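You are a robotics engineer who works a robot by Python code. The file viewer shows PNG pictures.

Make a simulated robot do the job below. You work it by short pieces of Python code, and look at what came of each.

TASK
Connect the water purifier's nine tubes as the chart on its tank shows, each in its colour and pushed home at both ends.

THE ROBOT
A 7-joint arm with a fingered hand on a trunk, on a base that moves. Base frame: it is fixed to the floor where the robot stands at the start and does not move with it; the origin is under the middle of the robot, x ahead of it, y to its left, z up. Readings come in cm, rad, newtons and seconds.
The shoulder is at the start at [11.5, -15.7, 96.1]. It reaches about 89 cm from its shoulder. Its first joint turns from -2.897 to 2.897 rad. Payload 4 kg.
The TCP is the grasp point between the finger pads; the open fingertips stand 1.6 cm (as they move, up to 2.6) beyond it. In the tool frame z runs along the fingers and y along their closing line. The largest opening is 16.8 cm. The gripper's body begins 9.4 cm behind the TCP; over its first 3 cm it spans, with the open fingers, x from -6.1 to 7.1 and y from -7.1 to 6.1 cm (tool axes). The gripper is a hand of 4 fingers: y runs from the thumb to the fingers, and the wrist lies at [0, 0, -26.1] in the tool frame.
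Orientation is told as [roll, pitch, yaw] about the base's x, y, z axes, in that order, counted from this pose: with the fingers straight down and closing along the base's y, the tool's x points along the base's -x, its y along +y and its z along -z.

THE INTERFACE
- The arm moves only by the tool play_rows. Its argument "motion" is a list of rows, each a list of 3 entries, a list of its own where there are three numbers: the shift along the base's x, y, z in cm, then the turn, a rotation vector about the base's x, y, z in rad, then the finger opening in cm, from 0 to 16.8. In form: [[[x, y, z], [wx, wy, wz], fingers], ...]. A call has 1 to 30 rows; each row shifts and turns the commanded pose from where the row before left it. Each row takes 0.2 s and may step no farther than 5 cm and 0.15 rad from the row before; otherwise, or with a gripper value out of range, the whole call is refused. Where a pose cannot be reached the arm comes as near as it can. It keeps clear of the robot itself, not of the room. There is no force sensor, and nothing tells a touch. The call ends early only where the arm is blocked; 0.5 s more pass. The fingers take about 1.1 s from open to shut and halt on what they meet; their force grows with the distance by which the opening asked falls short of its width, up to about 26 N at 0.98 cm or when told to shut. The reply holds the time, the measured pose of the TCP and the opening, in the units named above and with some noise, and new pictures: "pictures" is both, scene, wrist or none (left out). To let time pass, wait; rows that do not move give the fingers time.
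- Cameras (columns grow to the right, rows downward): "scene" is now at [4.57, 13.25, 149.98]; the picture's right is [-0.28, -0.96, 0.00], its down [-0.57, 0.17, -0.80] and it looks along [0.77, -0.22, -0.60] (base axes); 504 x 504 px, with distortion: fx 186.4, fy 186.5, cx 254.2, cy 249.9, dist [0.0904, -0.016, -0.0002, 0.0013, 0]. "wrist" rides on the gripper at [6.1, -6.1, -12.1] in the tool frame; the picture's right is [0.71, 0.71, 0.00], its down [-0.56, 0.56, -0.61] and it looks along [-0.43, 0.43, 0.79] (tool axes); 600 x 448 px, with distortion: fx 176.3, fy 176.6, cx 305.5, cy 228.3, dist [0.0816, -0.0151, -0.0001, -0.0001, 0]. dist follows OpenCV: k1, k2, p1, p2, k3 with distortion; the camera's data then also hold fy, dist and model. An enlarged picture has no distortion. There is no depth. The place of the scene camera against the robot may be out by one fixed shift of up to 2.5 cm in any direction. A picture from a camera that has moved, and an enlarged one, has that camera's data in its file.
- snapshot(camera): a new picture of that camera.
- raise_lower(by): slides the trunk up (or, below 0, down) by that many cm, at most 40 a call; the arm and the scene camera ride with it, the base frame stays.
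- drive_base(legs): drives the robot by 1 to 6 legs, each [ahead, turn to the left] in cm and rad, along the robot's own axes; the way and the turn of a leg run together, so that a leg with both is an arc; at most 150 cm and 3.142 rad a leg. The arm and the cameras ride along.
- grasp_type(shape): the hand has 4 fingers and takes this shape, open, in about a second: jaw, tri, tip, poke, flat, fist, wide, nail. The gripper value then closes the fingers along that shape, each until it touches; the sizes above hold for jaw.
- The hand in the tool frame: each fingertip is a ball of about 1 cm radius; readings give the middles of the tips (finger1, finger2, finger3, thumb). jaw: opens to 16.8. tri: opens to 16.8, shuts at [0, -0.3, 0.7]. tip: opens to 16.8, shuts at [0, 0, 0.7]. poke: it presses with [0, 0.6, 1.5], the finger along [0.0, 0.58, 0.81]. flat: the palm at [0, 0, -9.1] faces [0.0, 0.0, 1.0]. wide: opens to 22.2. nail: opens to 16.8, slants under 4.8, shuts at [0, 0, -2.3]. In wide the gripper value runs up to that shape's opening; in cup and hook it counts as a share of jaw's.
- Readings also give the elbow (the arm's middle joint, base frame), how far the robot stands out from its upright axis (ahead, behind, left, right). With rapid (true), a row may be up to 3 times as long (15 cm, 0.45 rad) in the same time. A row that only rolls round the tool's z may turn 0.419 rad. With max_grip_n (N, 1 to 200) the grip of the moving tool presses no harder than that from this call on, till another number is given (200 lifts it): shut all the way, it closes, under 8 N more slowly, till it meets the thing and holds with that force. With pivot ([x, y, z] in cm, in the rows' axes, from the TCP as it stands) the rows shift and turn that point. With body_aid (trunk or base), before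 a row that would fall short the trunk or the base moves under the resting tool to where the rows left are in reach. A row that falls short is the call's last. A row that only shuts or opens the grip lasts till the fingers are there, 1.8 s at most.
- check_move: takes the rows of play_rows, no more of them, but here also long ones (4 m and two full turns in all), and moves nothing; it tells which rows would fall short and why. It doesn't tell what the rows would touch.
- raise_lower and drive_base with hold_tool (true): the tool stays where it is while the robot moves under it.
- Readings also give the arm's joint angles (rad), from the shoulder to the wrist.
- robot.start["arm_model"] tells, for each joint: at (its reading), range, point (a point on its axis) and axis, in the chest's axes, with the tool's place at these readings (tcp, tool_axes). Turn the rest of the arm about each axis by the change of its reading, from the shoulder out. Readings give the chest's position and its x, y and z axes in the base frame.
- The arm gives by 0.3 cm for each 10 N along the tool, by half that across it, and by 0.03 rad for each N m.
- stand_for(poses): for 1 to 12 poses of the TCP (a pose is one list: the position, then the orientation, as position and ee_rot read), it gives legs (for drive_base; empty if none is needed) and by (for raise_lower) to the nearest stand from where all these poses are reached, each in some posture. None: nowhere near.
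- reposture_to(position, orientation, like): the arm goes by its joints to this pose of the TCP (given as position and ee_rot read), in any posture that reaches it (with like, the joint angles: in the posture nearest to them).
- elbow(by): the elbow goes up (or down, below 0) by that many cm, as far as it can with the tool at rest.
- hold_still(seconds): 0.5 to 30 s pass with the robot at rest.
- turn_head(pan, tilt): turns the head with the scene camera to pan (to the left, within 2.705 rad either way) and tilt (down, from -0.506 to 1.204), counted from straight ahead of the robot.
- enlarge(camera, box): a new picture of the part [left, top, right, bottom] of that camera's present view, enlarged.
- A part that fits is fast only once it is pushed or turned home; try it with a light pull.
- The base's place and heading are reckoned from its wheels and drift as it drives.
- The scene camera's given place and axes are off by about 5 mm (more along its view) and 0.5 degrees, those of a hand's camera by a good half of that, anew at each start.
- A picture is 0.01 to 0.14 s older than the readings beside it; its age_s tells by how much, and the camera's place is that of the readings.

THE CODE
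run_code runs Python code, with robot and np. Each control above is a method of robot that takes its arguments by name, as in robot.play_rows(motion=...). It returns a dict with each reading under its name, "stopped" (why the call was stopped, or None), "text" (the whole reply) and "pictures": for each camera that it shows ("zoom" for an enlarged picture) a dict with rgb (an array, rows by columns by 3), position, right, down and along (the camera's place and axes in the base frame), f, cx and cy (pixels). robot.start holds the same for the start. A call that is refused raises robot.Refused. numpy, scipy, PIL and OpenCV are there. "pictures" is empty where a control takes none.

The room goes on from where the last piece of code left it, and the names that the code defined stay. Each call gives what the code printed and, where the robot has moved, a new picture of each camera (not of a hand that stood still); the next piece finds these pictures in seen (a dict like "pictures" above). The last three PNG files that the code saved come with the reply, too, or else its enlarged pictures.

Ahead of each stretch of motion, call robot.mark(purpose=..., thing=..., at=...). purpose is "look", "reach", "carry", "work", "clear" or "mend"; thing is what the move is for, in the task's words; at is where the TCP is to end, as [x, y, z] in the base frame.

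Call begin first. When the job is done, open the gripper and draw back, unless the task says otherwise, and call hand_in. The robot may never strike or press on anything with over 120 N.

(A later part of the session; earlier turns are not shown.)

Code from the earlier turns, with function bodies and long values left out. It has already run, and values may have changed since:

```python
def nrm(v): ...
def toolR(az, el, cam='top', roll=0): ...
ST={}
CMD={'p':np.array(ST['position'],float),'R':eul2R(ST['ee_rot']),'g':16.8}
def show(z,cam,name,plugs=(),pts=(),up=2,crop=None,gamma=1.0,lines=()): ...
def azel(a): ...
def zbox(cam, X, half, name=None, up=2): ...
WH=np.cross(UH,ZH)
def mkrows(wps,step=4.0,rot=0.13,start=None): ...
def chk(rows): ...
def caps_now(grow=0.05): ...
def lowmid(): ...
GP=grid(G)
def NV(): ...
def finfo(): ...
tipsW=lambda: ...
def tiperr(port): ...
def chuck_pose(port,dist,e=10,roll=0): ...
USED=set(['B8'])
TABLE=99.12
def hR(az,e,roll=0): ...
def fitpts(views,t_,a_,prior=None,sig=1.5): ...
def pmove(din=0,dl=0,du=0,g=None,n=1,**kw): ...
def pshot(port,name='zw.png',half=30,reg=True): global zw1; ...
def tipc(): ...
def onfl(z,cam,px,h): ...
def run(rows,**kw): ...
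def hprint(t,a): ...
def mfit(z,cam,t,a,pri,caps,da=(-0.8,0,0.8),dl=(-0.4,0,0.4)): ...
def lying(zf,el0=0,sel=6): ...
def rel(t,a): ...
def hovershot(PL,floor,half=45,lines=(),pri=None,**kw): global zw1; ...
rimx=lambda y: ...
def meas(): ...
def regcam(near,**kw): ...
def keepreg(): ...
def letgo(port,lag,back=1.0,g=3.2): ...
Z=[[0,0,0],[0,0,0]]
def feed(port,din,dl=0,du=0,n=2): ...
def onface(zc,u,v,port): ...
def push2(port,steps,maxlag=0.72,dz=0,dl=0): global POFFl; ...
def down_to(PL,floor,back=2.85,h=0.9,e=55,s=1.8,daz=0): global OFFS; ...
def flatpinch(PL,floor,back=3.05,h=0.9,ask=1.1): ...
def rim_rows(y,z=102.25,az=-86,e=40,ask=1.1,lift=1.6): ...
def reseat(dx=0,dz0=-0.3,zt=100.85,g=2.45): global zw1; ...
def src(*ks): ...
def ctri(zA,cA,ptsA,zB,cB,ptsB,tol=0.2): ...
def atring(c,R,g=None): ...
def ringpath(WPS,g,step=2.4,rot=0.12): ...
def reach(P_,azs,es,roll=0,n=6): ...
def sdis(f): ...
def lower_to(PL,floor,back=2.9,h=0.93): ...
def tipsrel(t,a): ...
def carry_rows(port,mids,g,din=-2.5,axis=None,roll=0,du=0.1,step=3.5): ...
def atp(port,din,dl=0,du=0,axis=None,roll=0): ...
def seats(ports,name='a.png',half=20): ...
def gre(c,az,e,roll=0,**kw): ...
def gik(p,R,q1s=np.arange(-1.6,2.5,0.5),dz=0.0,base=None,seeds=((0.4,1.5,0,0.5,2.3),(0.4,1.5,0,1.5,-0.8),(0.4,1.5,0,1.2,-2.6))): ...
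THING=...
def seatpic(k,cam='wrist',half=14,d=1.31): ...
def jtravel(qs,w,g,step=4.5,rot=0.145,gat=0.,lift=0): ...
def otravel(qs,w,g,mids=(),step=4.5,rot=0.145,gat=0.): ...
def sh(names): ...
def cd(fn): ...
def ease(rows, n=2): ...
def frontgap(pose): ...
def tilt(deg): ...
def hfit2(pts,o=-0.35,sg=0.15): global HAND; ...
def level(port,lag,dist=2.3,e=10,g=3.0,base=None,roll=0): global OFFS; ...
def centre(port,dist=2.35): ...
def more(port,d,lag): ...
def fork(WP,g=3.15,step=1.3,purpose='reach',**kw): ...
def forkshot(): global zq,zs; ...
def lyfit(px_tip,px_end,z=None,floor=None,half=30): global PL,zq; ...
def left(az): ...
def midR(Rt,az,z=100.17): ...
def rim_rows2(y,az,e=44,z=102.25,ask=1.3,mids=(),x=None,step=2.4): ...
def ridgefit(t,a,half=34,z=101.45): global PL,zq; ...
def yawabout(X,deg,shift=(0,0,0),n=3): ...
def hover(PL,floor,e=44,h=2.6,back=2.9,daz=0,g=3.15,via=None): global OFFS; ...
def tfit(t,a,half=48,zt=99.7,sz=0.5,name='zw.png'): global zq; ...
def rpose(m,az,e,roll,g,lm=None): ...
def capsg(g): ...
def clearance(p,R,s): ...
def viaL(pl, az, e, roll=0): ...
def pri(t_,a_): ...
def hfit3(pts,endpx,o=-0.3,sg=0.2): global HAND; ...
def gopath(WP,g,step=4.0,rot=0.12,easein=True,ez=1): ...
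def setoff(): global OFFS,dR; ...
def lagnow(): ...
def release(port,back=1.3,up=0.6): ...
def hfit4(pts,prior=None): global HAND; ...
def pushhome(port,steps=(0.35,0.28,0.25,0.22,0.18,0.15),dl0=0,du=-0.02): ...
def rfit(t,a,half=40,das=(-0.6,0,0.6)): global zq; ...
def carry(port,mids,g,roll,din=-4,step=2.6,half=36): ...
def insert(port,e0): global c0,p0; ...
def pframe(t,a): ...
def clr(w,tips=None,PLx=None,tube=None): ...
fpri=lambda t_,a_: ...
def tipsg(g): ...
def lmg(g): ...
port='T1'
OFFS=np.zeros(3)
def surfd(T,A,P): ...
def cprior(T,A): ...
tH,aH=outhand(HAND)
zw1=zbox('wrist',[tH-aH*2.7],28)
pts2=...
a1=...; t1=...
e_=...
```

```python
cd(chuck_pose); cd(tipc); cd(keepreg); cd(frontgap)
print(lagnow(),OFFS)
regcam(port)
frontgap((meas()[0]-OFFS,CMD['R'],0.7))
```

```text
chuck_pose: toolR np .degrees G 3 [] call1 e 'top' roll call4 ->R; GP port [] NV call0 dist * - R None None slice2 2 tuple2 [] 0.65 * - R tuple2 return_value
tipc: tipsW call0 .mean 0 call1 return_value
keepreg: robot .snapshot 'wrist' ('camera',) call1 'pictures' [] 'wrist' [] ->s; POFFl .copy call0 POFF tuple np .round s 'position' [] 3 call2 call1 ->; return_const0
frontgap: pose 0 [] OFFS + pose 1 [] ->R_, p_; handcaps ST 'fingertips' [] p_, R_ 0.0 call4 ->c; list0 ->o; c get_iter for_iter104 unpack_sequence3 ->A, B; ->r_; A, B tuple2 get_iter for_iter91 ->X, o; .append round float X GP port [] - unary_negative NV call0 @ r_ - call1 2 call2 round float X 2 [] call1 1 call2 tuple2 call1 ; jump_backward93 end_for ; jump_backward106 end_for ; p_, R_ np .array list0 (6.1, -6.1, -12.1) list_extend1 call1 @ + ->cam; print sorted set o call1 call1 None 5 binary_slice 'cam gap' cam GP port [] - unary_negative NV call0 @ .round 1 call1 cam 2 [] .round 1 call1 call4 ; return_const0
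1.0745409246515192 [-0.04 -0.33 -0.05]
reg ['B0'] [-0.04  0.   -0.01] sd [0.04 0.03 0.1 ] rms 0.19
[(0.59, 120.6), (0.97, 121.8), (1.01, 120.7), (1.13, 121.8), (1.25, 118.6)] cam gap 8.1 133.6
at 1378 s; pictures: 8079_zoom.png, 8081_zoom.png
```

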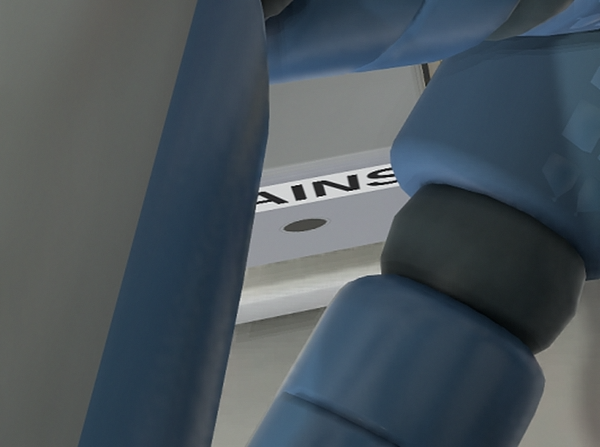

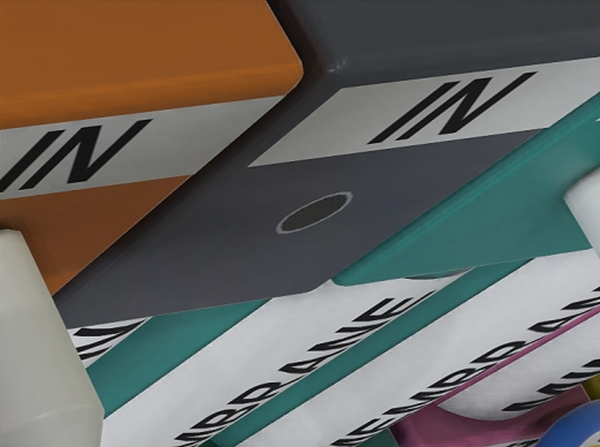

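```python
robot.mark(purpose='mend',thing=THING,at=(CMD['p']-NV()*0.95).tolist())
pmove(-0.97,0,0.18,n=2,quiet=True); print(lagnow(),tiperr(port))
d=level(port,0.0,dist=2.6,e=10,g=3.0); finfo()
```

```text
0.23270574307990355 [ 1.07  0.01 -0.12]
t 1381.5 stop None cmd [ 96.76  17.13 119.08] read-cmd [-0.14 -0.29  0.04] g 3.08 q [-0.28 -0.16  0.31  1.79  0.5  -0.29  2.6 ]
   err [ 0.01 -0.32 -0.01] [ 0. -0. -0.]
reg ['B1', 'T4'] [ 0.03 -0.04  0.04] sd [0.03 0.03 0.04] rms 0.25
ring [-2.61  0.08 -0.15]
T1 depth 0.83 gap 0.48
g 3.08 tips(u,w,z): cam side [ 1.7  -1.74  0.71] [1.8  1.74 0.68] far side [-1.77 -1.85  0.67] [-1.67  1.78  0.68] z world [120.66 117.25 117.35 120.76]
at 1382 s; pictures: scene, wrist, zw.png
```

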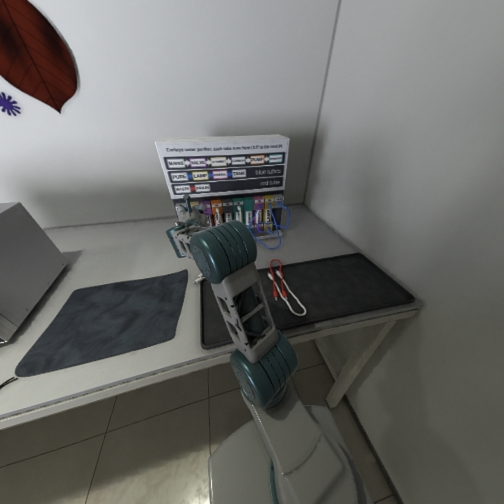

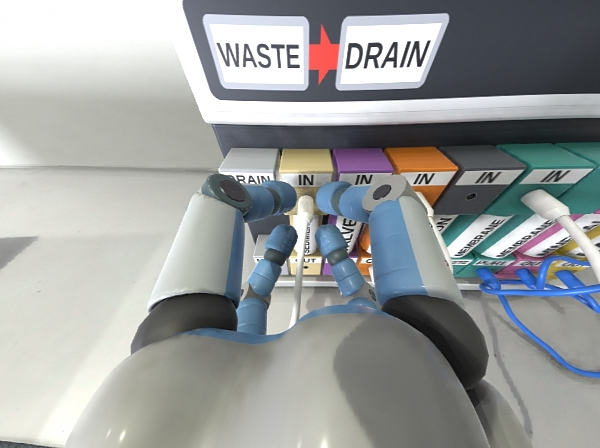

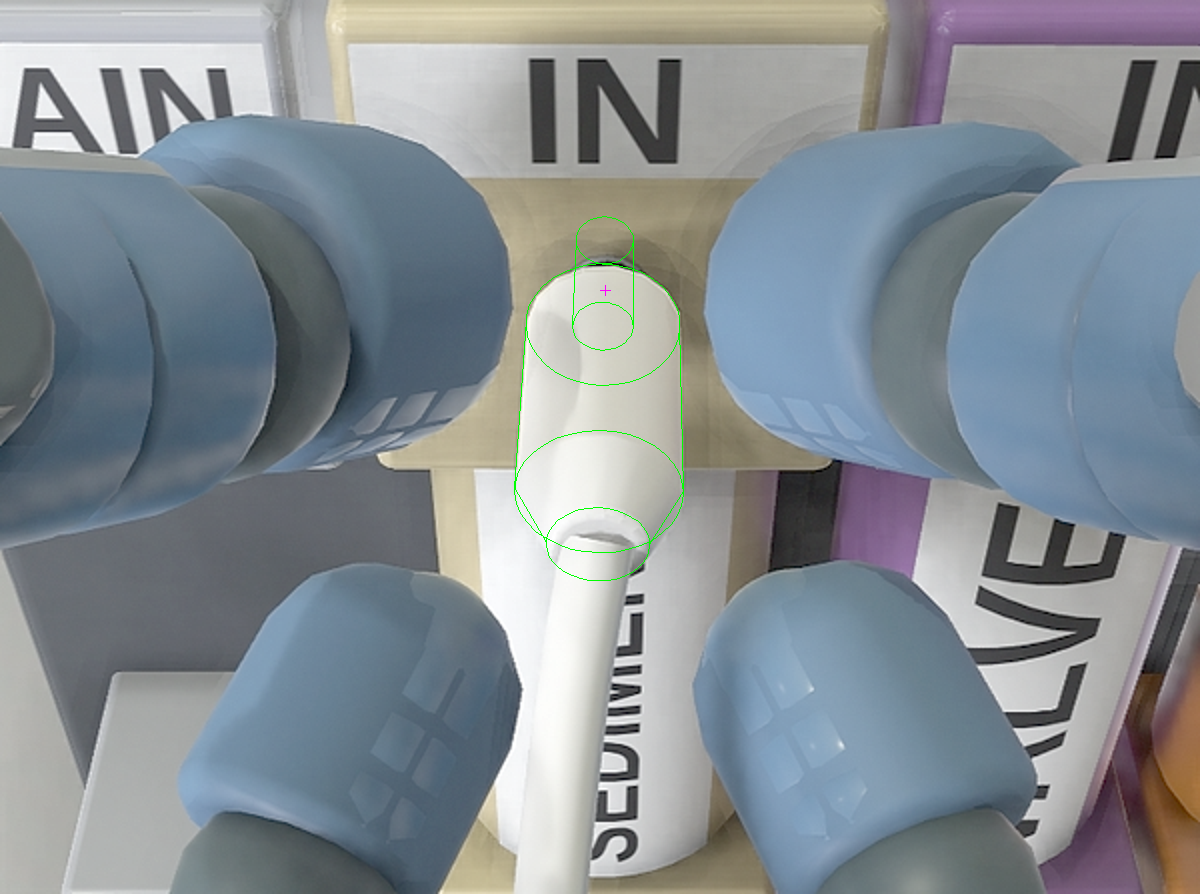

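```python
centre(port,2.45)
lag=push2(port,(0.4,0.25,0.2,0.18,0.15,0.15),maxlag=0.8); finfo()
zw1=zbox('wrist',[GP[port]-NV()*1.5],28); show(zw1,'w','zw.png',gamma=0.7,pts=[GP[port]])
```

```text
ring [-2.49  0.13 -0.02] g 0.91
cmd 0.40 adv -0.07 lag 0.47 ring [-2.53  0.09  0.13] g 0.99
cmd 0.65 adv 0.23 lag 0.42 ring [-2.26  0.27 -0.  ] g 0.99
cmd 0.85 adv 0.47 lag 0.38 ring [-2.04  0.06  0.03] g 0.99
cmd 1.03 adv 0.54 lag 0.49 ring [-1.96  0.08 -0.09] g 0.99
cmd 1.18 adv 0.71 lag 0.47 ring [-1.79  0.28  0.06] g 0.99
cmd 1.33 adv 0.72 lag 0.61 ring [-1.77  0.27  0.05] g 0.99
g 0.99 tips(u,w,z): cam side [ 0.74 -0.81  0.55] [0.81 0.83 0.51] far side [-1.05 -0.91  0.6 ] [-0.98  1.    0.64] z world [120.06 118.29 118.35 120.13]
at 1387 s; pictures: scene, wrist, zw.png
```

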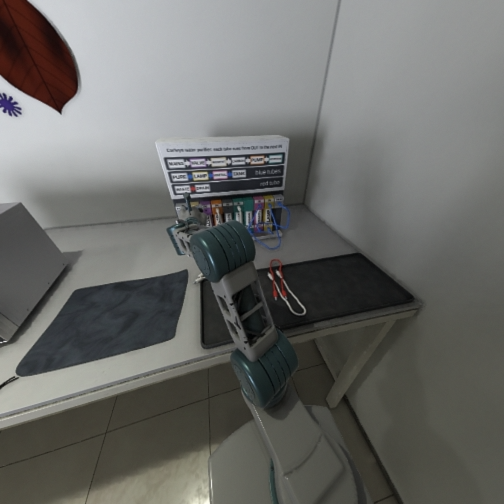

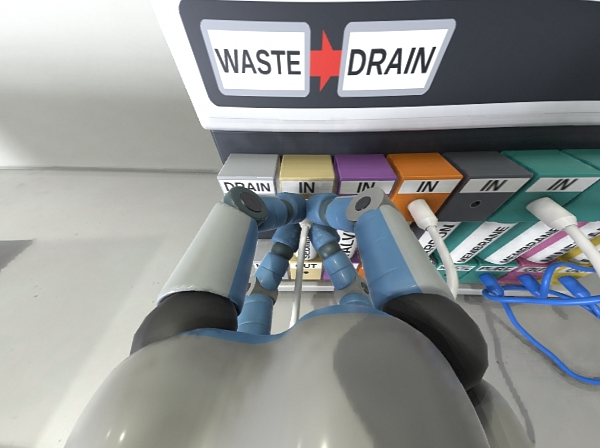

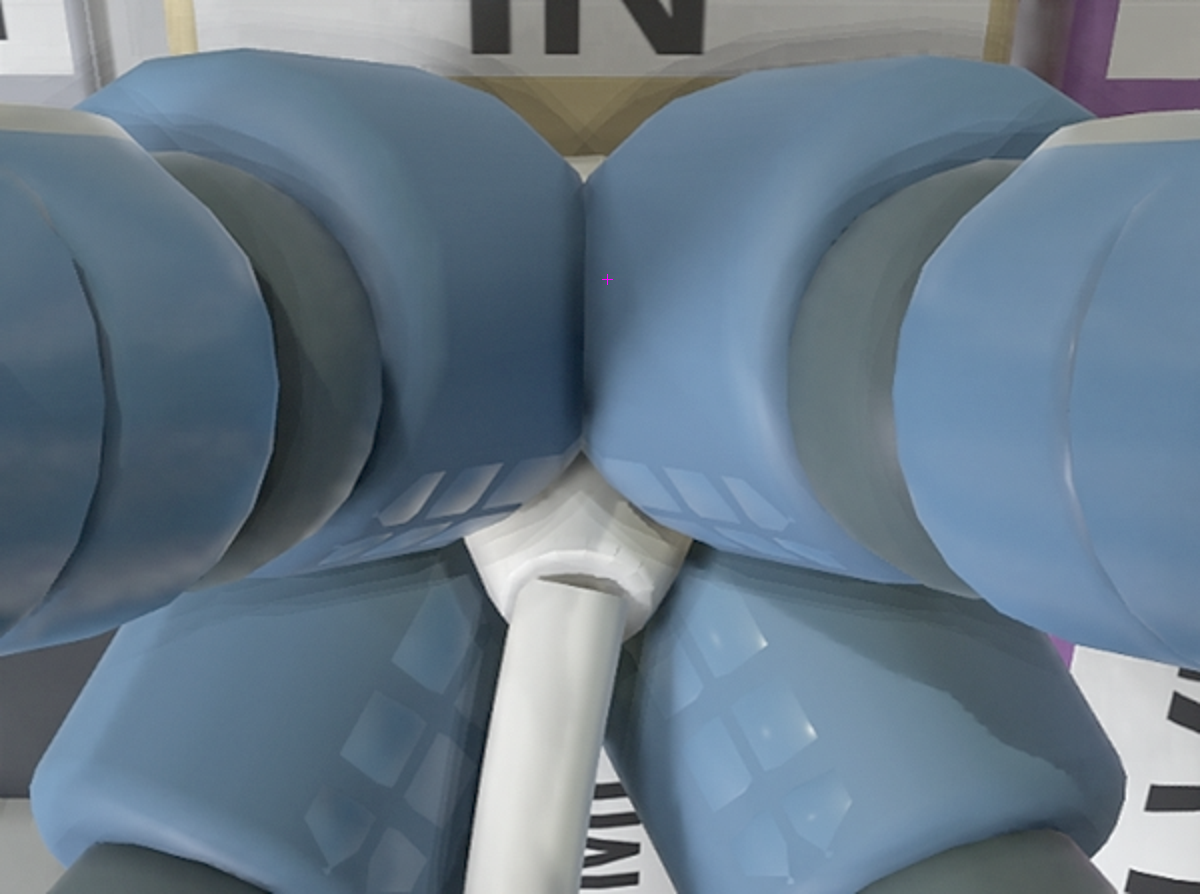

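```python
lag=more(port,0.15,lag)
d=letgo(port,lag)
```

```text
adv 0.02 lag 0.74
reg ['B1', 'T4'] [-0.05  0.01  0.07] sd [0.03 0.03 0.04] rms 0.36
T1 depth 1.45 gap -0.14
at 1389 s; pictures: scene, wrist, zw.png
```

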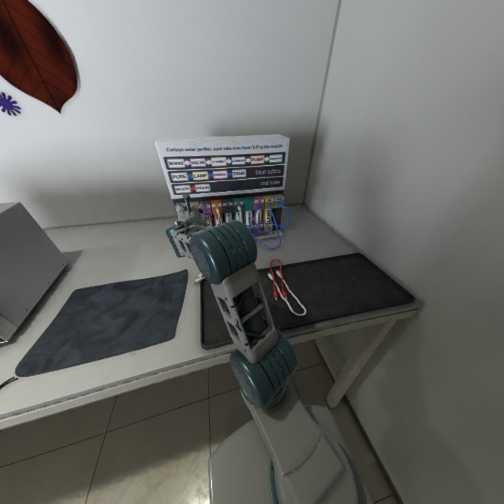

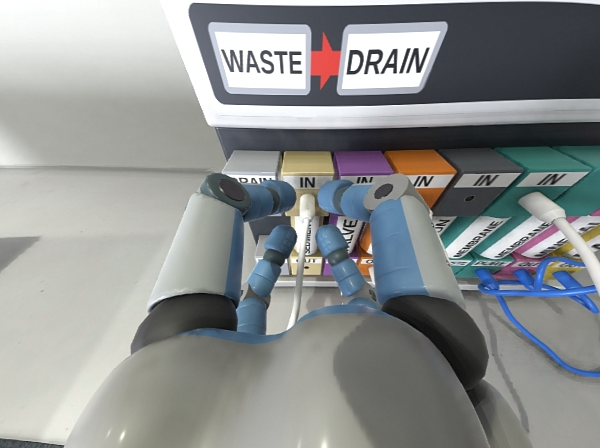

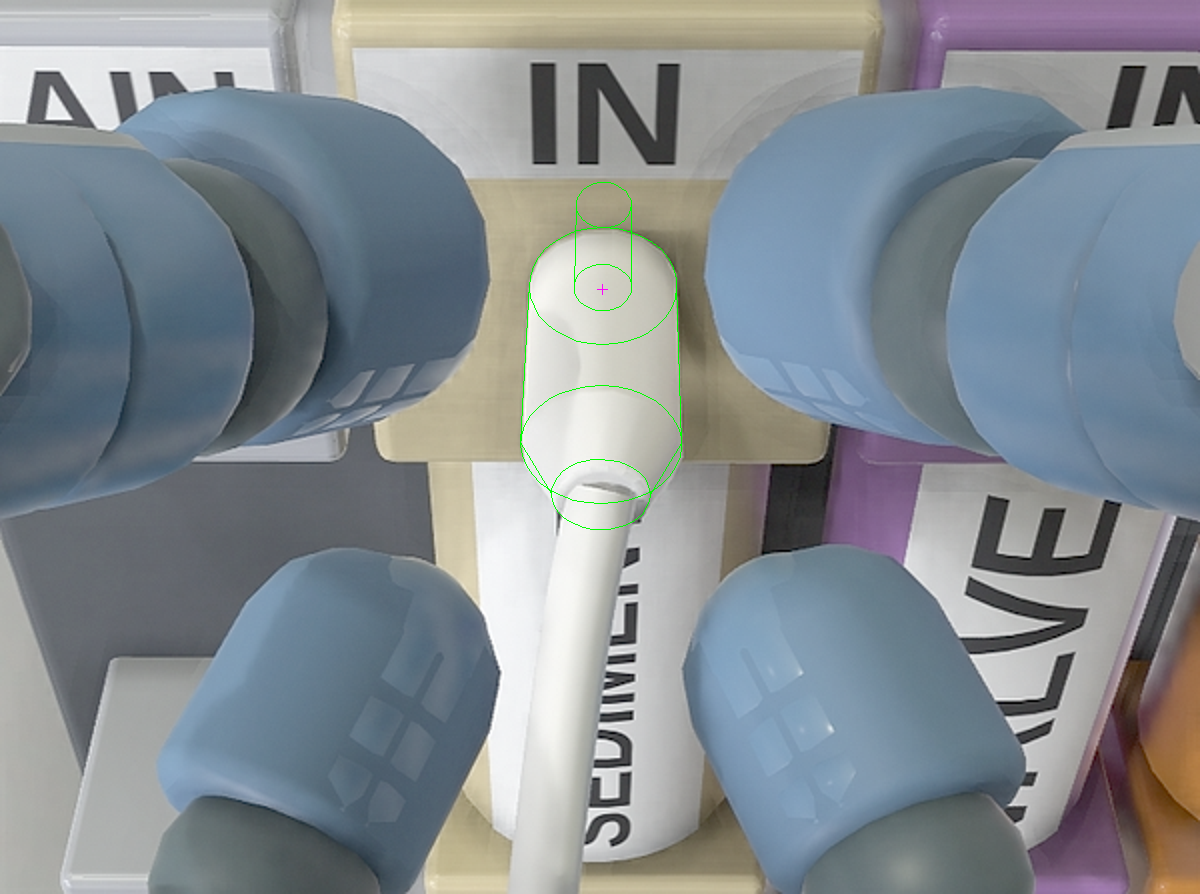

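```python
USED.add('T1')
rows,ok=gopath([(CMD['p']+[-1.6,0,0.5],-2,11),(CMD['p']+[-2.8,0.2,3.2],-2,14),((89,20,125),4,22),((81,25,121),25,32)],3.2,step=3.2)
print(ok,len(rows))
if ok:
    robot.mark(purpose='clear',thing=THING,at=[81,25,121])
    run(rows,max_grip_n=8)
    zs=zbox('scene',[np.array([82,12,103.])],62); show(zs,'s','zs.png',gamma=0.8)
```

```text
10 rows: every row is in reach
True 10
t 1391.8 stop None cmd [ 81.  25. 121.] read-cmd [-0.22 -0.34  0.1 ] g 3.2 q [-0.14 -0.35 -0.18  1.95  0.06  0.36  2.38]
   err [-0.14 -0.18 -0.04] [ 0.    0.01 -0.  ]
at 1392 s; pictures: scene, wrist, zs.png
```

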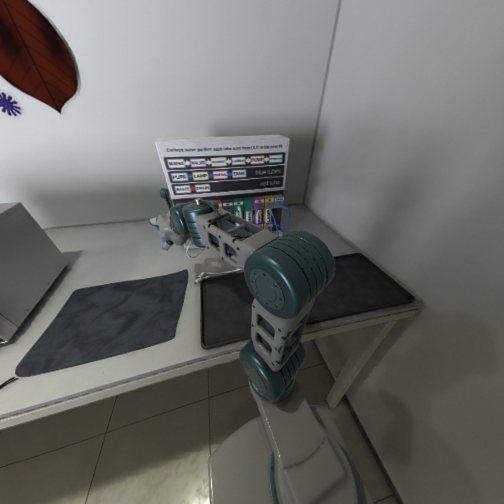

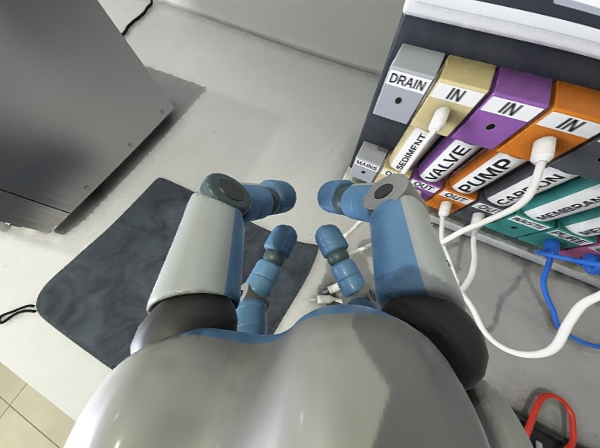

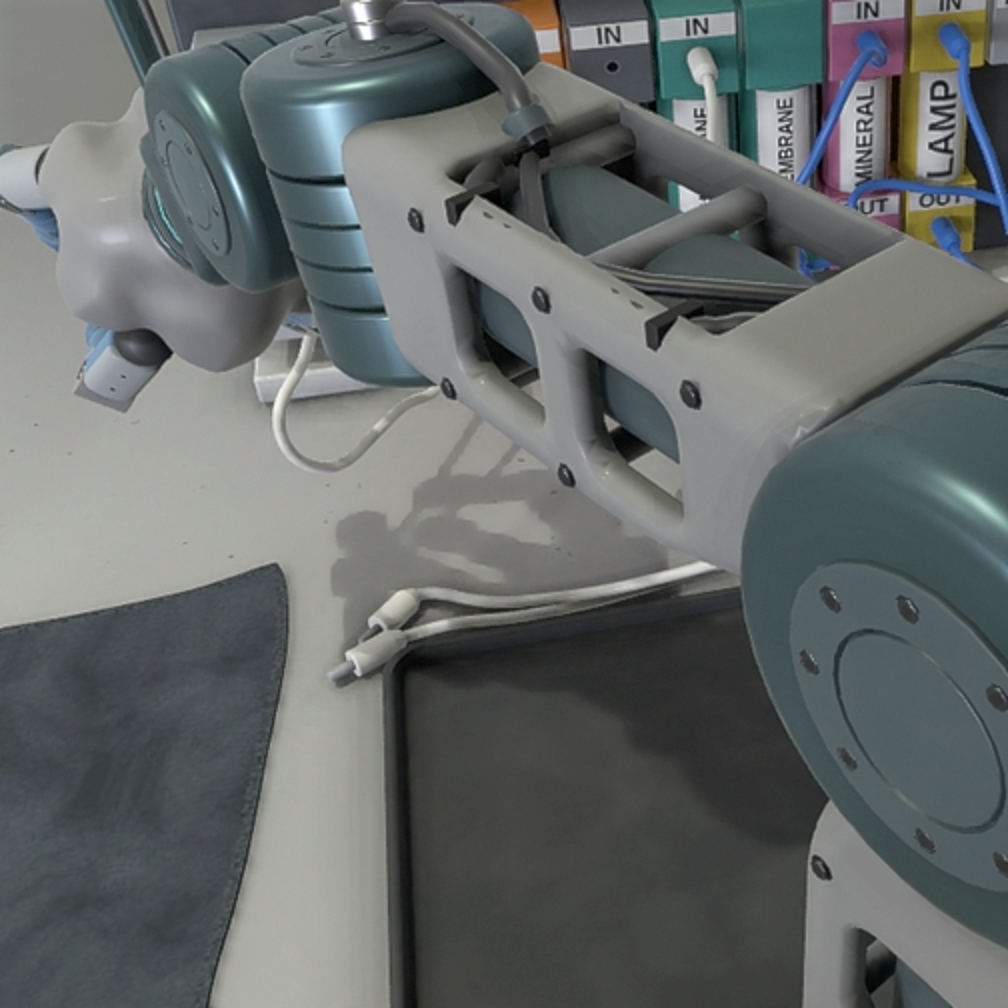

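```python
X=onfl(zs,'s',[(333,678),(402,638),(364,636),(415,597)],99.8); print(X)
P1=(X[0],nrm(X[0]-X[1])); P2=(X[2],nrm(X[2]-X[3]))
OFFS=np.array([-0.25,-0.25,0.05]); dR=np.eye(3)
g=3.15
w=rpose((78.2,17.2,102.4),90,46,0,g,lmg(g))
rows,ok=gopath([((77.5,23,114),52,39),((77.8,19.5,107),80,45),(w[0],w[1])],g,step=3.4)
print(ok,len(rows))
if ok:
    robot.mark(purpose='reach',thing=THING,at=w[0].tolist())
    run(rows,max_grip_n=8); finfo(); print(lowmid())
    zw1=zbox('wrist',[np.array([76.5,19,99.8])],55); show(zw1,'w','zw.png',[P1,P2],gamma=0.7)
```

```text
[[75.18 21.15 99.8 ]
 [77.07 17.71 99.8 ]
 [77.74 19.57 99.8 ]
 [79.94 16.89 99.8 ]]
13 rows: every row is in reach
True 13
t 1394.8 stop None cmd [ 78.44  18.28 104.1 ] read-cmd [-0.09 -0.28 -0.12] g 3.2 q [ 0.3  -0.24  0.66  1.33 -1.21  0.74  1.77]
   err [-0.02 -0.24 -0.26] [-0.01  0.   -0.  ]
g 3.2 tips(u,w,z): cam side [ 1.85 -1.87  0.71] [1.82 1.88 0.76] far side [-1.71 -1.71  0.68] [-1.81  1.82  0.73] z world [104.61 102.17 102.07 104.55]
[ 78.36  17.26 102.12]
at 1395 s; pictures: scene, wrist, zw.png
```

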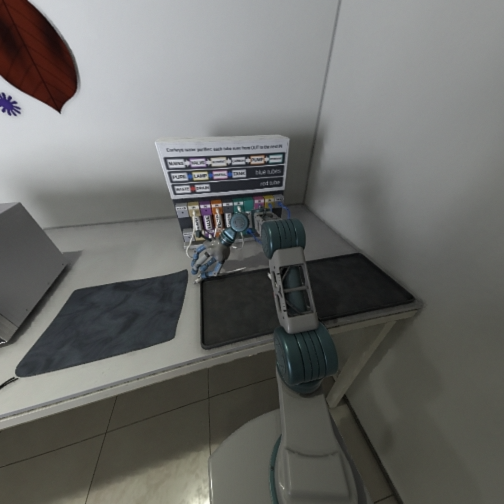

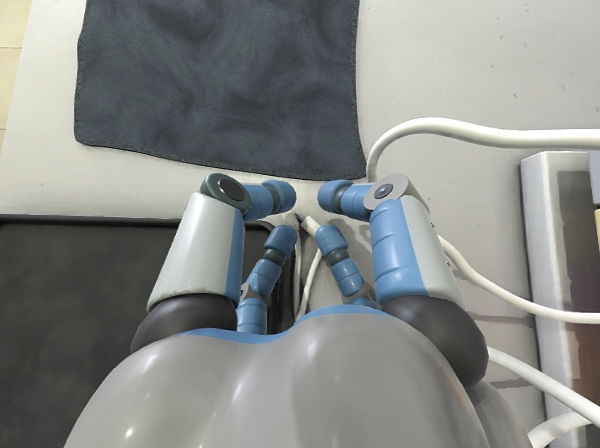

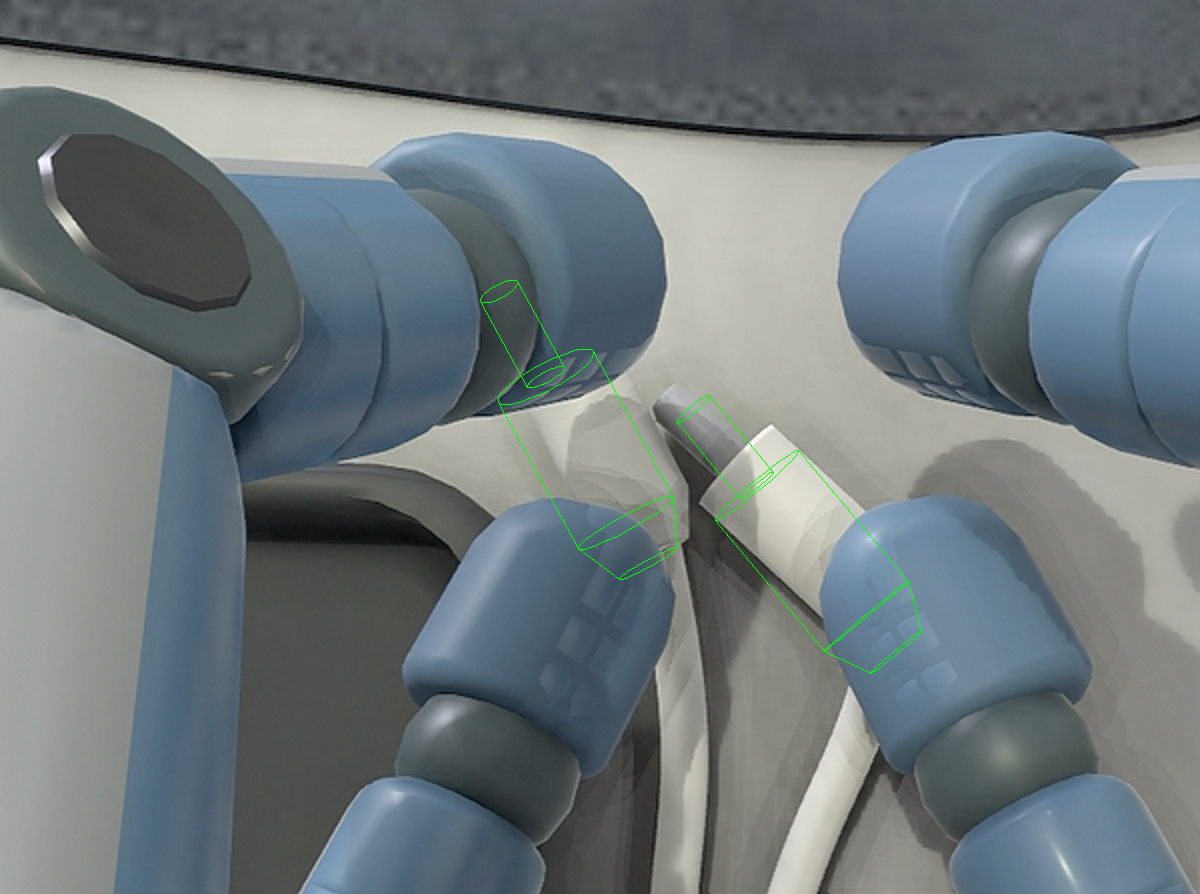

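```python
X=onfl(zw1,'w',[(662,393),(736,467),(810,560)],99.82)
a0=nrm(X[2]-X[0])*-1
P2=mfit(zw1,'w',X[0],a0,lying(TABLE),caps_now(0.05)); print(P2[0]-4.11*P2[1])
S1=onfl(zw1,'w',[(660,555,99.8),(680,680,99.55),(682,780,99.45),(676,890,99.45)],99.5); S2=onfl(zw1,'w',[(868,700,99.7),(830,790,99.55),(795,890,99.6)],99.5); print(S1,S2)
t,a=P2
for e in (52,56,60,64):
    print(e,[(az,gre(rpose(t-a*3+[0,0,0.3],az,e,0,3.0,lmg(3.0))[0],az,e)[:4]) for az in (105,110,115,120,125,130)])
show(zw1,'w','zw.png',[P2],gamma=0.7)
```

```text
fit tip [77.31 19.73 99.75] az,el [137.4   0. ] n [59] med 0.29 sd [0.01 0.02 0.08] [0.29 0.85] {}
score 49.1
[80.33 16.95 99.75]
[[77.31 17.65 99.8 ]
 [77.56 16.04 99.55]
 [77.59 14.75 99.45]
 [77.51 13.36 99.45]] [[79.99 15.78 99.7 ]
 [79.5  14.63 99.55]
 [79.04 13.37 99.6 ]]
Traceback (most recent call last):
  File "code773", line 7, in <module>
    print(e,[(az,gre(rpose(t-a*3+[0,0,0.3],az,e,0,3.0,lmg(3.0))[0],az,e)[:4]) for az in (105,110,115,120,125,130)])
                     ~~~~~^^^^^^^^^^^^^^^^^^^^^^^^^^^^^^^^^^^^^
  File "code620", line 3, in rpose
    R=rv(ah*np.radians(roll))@hR(az,e)
                              ~~^^^^^^
  File "code173", line 2, in hR
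    R=toolR(az,e,'top'); return R@rv(np.array([0,0,np.radians(roll)]))
                                ~^~~~~~~~~~~~~~~~~~~~~~~~~~~~~~~~~~~~~
ValueError: matmul: Input operand 1 has a mismatch in its core dimension 0, with gufunc signature (n?,k),(k,m?)->(n?,m?) (size 3 is different from 7)
at 1395 s; pictures: none, as the robot has not moved
```

```python
cd(toolR); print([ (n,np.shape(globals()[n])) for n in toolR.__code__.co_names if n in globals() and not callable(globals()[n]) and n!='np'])
```

```text
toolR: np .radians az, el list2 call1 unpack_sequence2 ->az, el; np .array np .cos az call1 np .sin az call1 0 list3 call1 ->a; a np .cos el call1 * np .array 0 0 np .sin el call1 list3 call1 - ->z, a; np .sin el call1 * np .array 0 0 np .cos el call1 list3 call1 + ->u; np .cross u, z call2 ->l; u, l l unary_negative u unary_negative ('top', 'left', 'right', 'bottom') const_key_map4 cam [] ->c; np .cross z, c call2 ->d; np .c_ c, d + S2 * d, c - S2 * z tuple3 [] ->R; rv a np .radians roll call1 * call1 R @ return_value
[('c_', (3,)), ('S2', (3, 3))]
at 1395 s; pictures: none, as the robot has not moved
```

```python
STR1,STR2=S1,S2; S2=np.sqrt(0.5)
import dis,types
used={}
def gl(co,nm):
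    for i in dis.get_instructions(co):
        if i.opname=='LOAD_GLOBAL' and i.argval in globals() and not callable(globals()[i.argval]) and not isinstance(globals()[i.argval],types.ModuleType): used.setdefault(i.argval,set()).add(nm)
    for c_x in co.co_consts:
        if isinstance(c_x,types.CodeType): gl(c_x,nm)
for n_x,f_x in list(globals().items()):
    if isinstance(f_x,types.FunctionType) and f_x.__globals__ is globals(): gl(f_x.__code__,n_x)
print({k:sorted(v)[:3] for k,v in used.items()})
print(hR(90,46)@np.linalg.inv(CMD['R']))
t,a=P2
for e in (52,56,60,64):
    print(e,[(az,gre(rpose(t-a*3+[0,0,0.3],az,e,0,3.0,lmg(3.0))[0],az,e)[:4]) for az in (105,110,115,120,125,130)])
show(zw1,'w','zw.png',[P2],gamma=0.7)
```

```text
{'robot': ['_regcam', 'carry', 'chk'], 'R0': ['R2eul', 'eul2R'], 'AP': ['fk'], 'AA': ['fk'], 'Q0': ['fk'], 'AM': ['fk'], 'QR': ['IK', 'gik', 'ik'], 'S2': ['toolR'], 'ST': ['_regcam', 'caps_now', 'chestT'], 'CMD': ['at', 'carry_rows', 'down_to'], 'POFFl': ['f', 'keepreg'], 'POFF': ['_regcam', 'f', 'freeair'], 'OBS': ['_regcam', 'addobs', 'ba'], 'BASE': ['ba'], 'CURB': ['addplug', 'ba', 'findholes'], 'CAL': ['_cor0', 'ba'], 'G': ['NV', 'ba', 'chuck_pose'], 'DIM': ['_pc', 'fitplug', 'hfit2'], 'FD': ['handcaps'], 'RT': ['op'], 'UH': ['finfo', 'gripshot', 'hover_pose'], 'ZH': ['tcp_for'], 'WH': ['finfo', 'gripshot', 'hprint'], 'HAND': ['atport', 'hfit2', 'hfit3'], 'RCT': ['hp'], 'CT': ['hp'], 'GP': ['PB', '_regcam', 'atport'], 'zw': ['portshot', 'seatfit', 'shot'], 'S': ['curve_tri'], 'W': ['curve_tri'], 'OFFS': ['atU', 'atmid', 'atport'], 'FLOOR': ['clearance', 'clr', 'fpri'], 'TABLE': ['clearance', 'clr', 'lyfit'], 'azG': ['Rr', 'chuckR'], 'zw1': ['gripshot', 'gshot', 'hfit'], 'zs': ['forkshot', 'look'], 't': ['PP', 'pc', 'pinchpt'], 'ah': ['PP',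 'arc', 'pc'], 'l': ['PP', 'pc', 'pinchpt'], 'zc': ['tipx'], 'USED': ['_regcam', 'release'], 'P': ['arc'], 'Rd': ['atU'], 'fU': ['atU'], 's_': ['atU'], 'THING': ['carry', 'fork', 'hover'], 'lm': ['at'], 'L15': ['lw'], 'defs': ['src'], 'c0': ['feed', 'lagnow'], 'p0': ['feed', 'lagnow'], 'Z': ['flatpinch', 'release', 'reseat'], 'lmq': ['rim_rows', 'rim_rows2'], 'TL': ['ringpath'], 'dR': ['atp', 'hover'], 'port': ['frontgap', 'pr'], 'sd': ['pr'], 'Cc': ['forkshot'], 'zq': ['forkshot', 'lyfit', 'rfit'], 'PL': ['lyfit', 'ridgefit'], 'tp': ['tipsg'], 'used': ['gl']}
[[ 1.  0.  0.]
 [-0.  1.  0.]
 [ 0. -0.  1.]]
52 [(105, 'x'), (110, 'x'), (115, 'x'), (120, 'x'), (125, 'x'), (130, 'x')]
56 [(105, 'x'), (110, 'x'), (115, 'x'), (120, 'x'), (125, 'x'), (130, 'x')]
60 [(105, 'x'), (110, 'x'), (115, 'x'), (120, 'x'), (125, 'x'), (130, 'x')]
64 [(105, 'x'), (110, 'x'), (115, 'x'), (120, 'x'), (125, 'x'), (130, 'x')]
at 1395 s; pictures: zw.png
```

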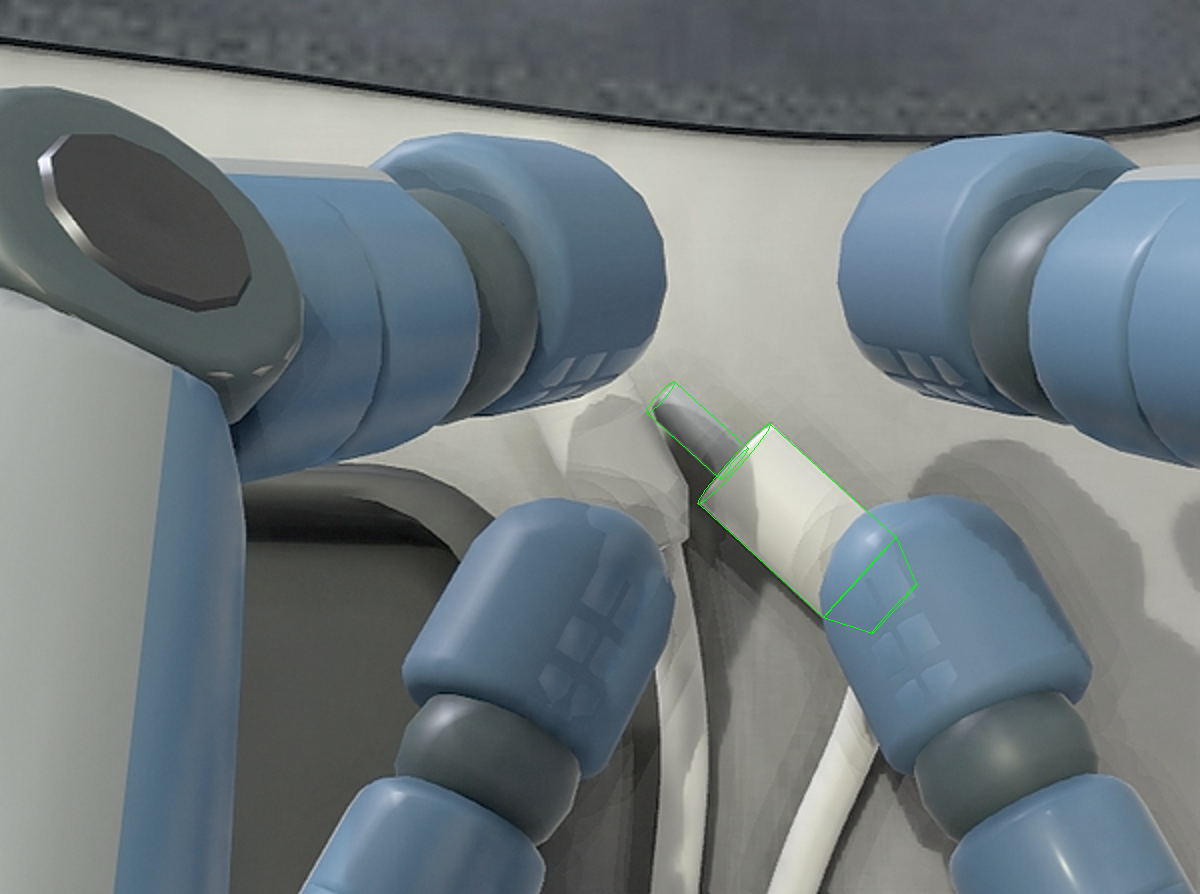

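```python
OFFS=meas()[0]-CMD['p']; OFFS=0.6*OFFS+0.4*np.array([-0.15,-0.25,-0.05]); g=3.3; hw=(g/2+1)*0.707
def Lp(x,y,z,az=90,e=52,g=3.3):
    hw=(g/2+1)*0.707; r_=np.array([np.sin(np.radians(az)),-np.cos(np.radians(az)),0])
    return rpose(np.array([x,y,z])+r_*hw,az,e,0,g,lmg(g))
WPs=[Lp(78.55,15.7,101.5,e=50),Lp(78.62,15.6,100.3),Lp(78.3,16.2,100.22),Lp(77.98,16.9,100.22),Lp(78.1,17.75,100.22),Lp(78.7,18.6,100.22),Lp(79.3,18.9,100.22)]
rows=mkrows([(w[0],w[1],g) for w in WPs],step=0.9,rot=0.08); c=chk(rows); print(len(rows))
if 'every row' in c['text']:
    robot.mark(purpose='work',thing=THING,at=WPs[-1][0].tolist())
    run(rows,max_grip_n=8); finfo(); print(lowmid())
    zw1=zbox('wrist',[lowmid()],50); show(zw1,'w','zw.png',gamma=0.7)
```

```text
11 rows: every row is in reach
11
t 1397.4 stop None cmd [ 81.23  20.2  102.08] read-cmd [-0.06 -0.37 -0.09] g 3.2 q [ 0.2  -0.18  0.77  1.13 -1.18  0.84  1.85]
   err [-0.17 -0.22 -0.14] [-0.   -0.   -0.01]
g 3.2 tips(u,w,z): cam side [ 1.85 -1.87  0.71] [1.82 1.88 0.76] far side [-1.83 -1.82  0.69] [-1.81  1.82  0.73] z world [102.52 100.28 100.25 102.46]
[ 81.06  18.98 100.26]
at 1397 s; pictures: scene, wrist, zw.png
```

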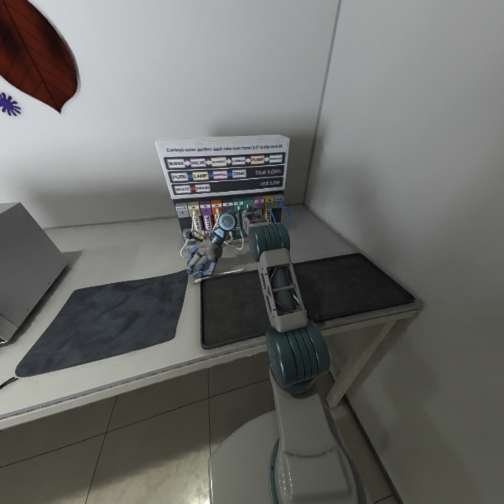

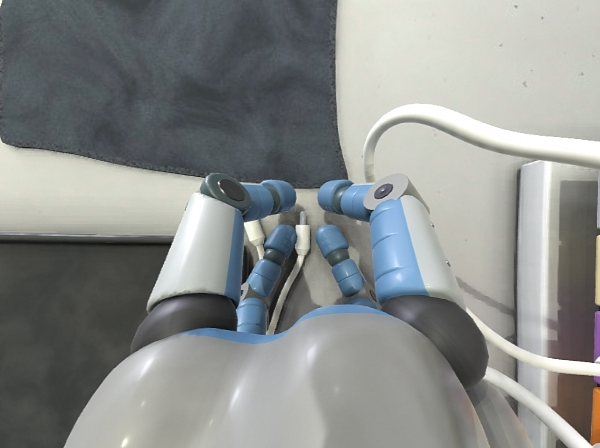

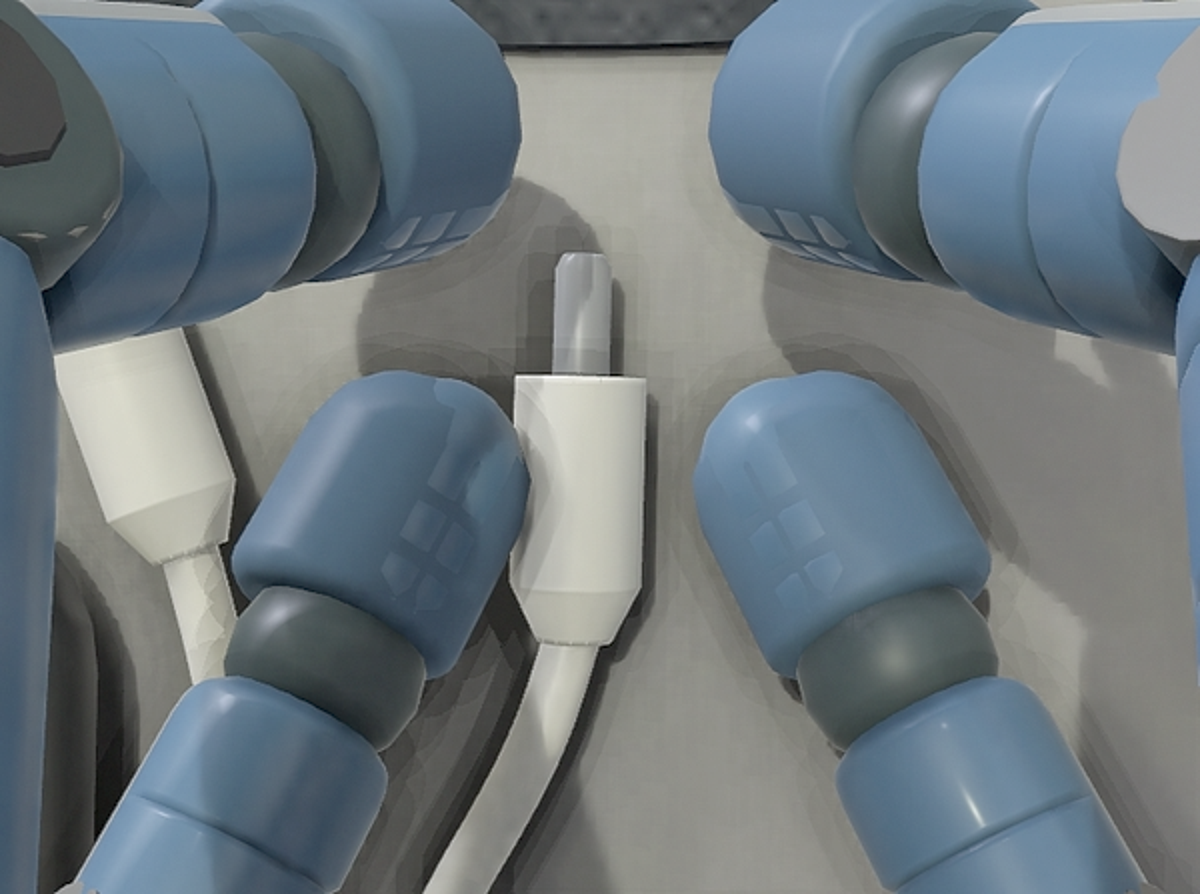

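```python
def pinchprep(PLx,floor,back=2.95,h1=1.17,h2=0.97):
    t_,a_=PLx; ah_=nrm(a_*[1,1,0]); m=t_-ah_*(back+0.2); m[2]=floor+h1
    d=m-lowmid(); g_=CMD['g']; n=max(1,int(np.ceil(np.linalg.norm(d)/0.8)))
    run([[(d/n).tolist(),[0,0,0],g_]]*n,max_grip_n=8,quiet=True)
    run([Z+[2.62]],max_grip_n=8,quiet=True); finfo()
    m=t_-ah_*back; m[2]=floor+h2; d=m-lowmid(); d[:2]*=0.7
    run([[d.tolist(),[0,0,0],2.62]],max_grip_n=8,quiet=True); finfo(); print('rel',rel(t_,a_))
X=onfl(zw1,'w',[(583,253),(573,645)],99.82)
PL=mfit(zw1,'w',X[0],nrm(X[0]-X[1]),lying(TABLE),caps_now(0.05)); print(rel(*PL))
robot.mark(purpose='reach',thing=THING,at=(CMD['p']+[-0.3,-0.6,-0.2]).tolist())
pinchprep(PL,TABLE)
PL=hovershot(PL,TABLE)
```

```text
fit tip [80.81 21.13 99.86] az,el [88.4  1. ] n [75] med 0.36 sd [0.01 0.   0.05] [0.18 0.41] {}
score 65.9
[ 2.14 -0.31  0.44]
g 2.48 tips(u,w,z): cam side [ 1.57 -1.56  0.75] [1.61 1.65 0.68] far side [-1.55 -1.53  0.7 ] [-1.64  1.67  0.73] z world [102.48 100.6  100.52 102.55]
g 2.73 tips(u,w,z): cam side [ 1.57 -1.56  0.75] [1.58 1.63 0.55] far side [-1.67 -1.54  0.78] [-1.64  1.67  0.73] z world [101.82  99.81  99.87 101.99]
rel [3.   0.01 0.03]
fit tip [80.95 21.07 99.63] az,el [88.4 -0.5] n [65] med 0.35 sd [0.01 0.01 0.08] [0.22 0.89] {}
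score 53.2
back,left,up [2.95 0.15 0.18]
at 1400 s; pictures: scene, wrist, zw.png
```

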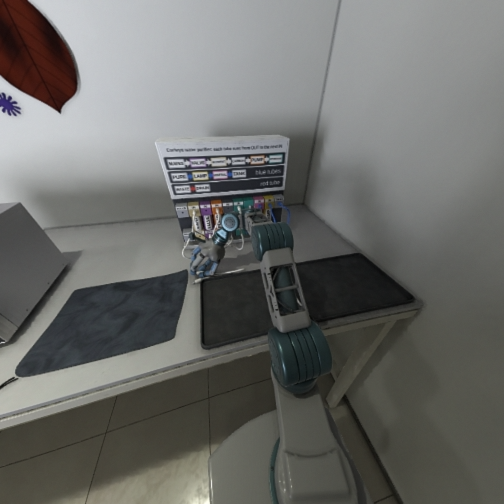

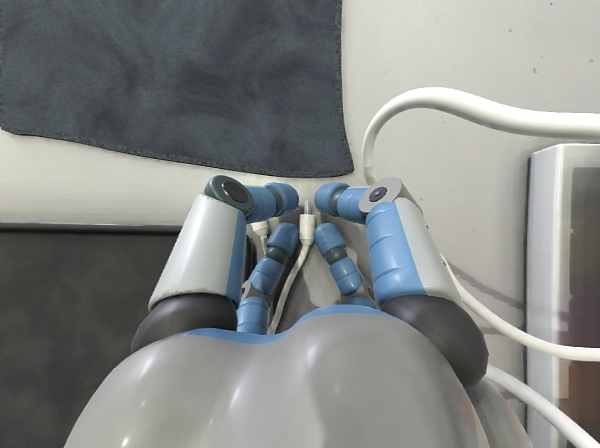

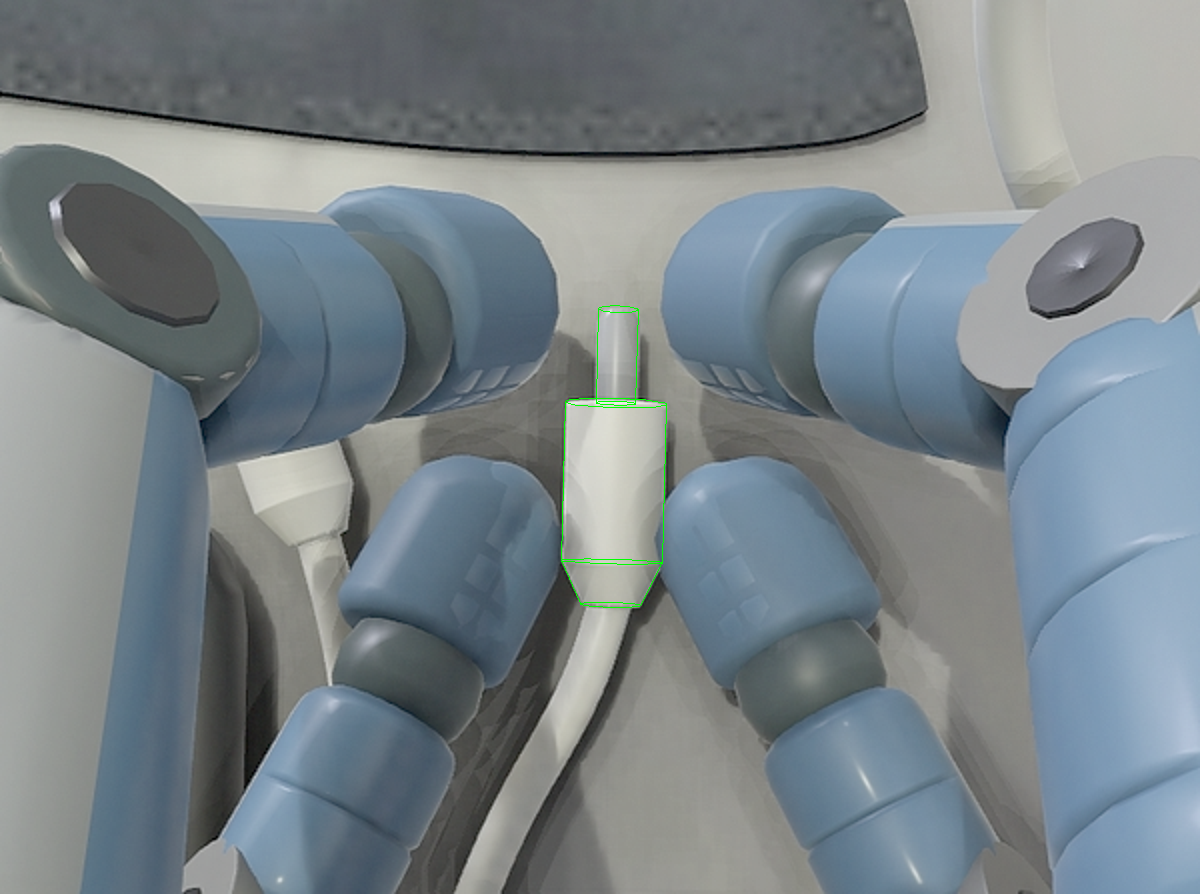

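```python
def pinchgo(rr,pe,lo=1.24,hi=1.52):
    run([Z+[1.3]]*2,max_grip_n=8,quiet=True); finfo()
    f=np.array(ST['fingertips']); wa,wb=abs(f[1]@WH),abs(f[2]@WH); print('low',wa,wb)
    ok=lo<(wa+wb)/2<hi and abs(wa-wb)<0.4
    if ok:
        robot.mark(purpose='carry',thing=THING,at=np.array(pe).tolist())
        run(rr,max_grip_n=8); finfo(); print(lowmid())
    globals()['zw1']=zbox('wrist',[lowmid()],38); show(zw1,'w','zw.png',gamma=0.6)
    return ok
run([[[0.05,0,0.1],[0,0,0],2.62]],max_grip_n=8,quiet=True); finfo()
OFFS=np.array([-0.13,-0.27,-0.1])
lmp=(np.array([0,1.8,0.72])+np.array([-1.8,0,0.72]))/2
wE=rpose((rimx(15)+0.1,15.0,102.3),92,50,0,1.3,lmp)
rr,ok=gopath([(CMD['p']+[-0.5,-0.3,2.2],90,52),(CMD['p']+[-3,-1.8,2.9],91,51),(wE[0],wE[1])],1.3,step=1.6)
print(ok,len(rr))
if ok: pinchgo(rr,wE[0])
```

```text
g 2.73 tips(u,w,z): cam side [ 1.57 -1.56  0.75] [1.58 1.63 0.55] far side [-1.67 -1.54  0.78] [-1.64  1.67  0.73] z world [102.14 100.12 100.18 102.3 ]
9 rows: every row is in reach
True 9
g 1.63 tips(u,w,z): cam side [ 0.63 -0.69  0.27] [0.85 0.86 0.29] far side [-1.09 -1.09  0.58] [-1.14  0.98  0.56] z world [101.85 100.55 100.53 101.97]
low 1.0889444430272832 0.9828784258493012
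at 1402 s; pictures: scene, wrist, zw.png
```

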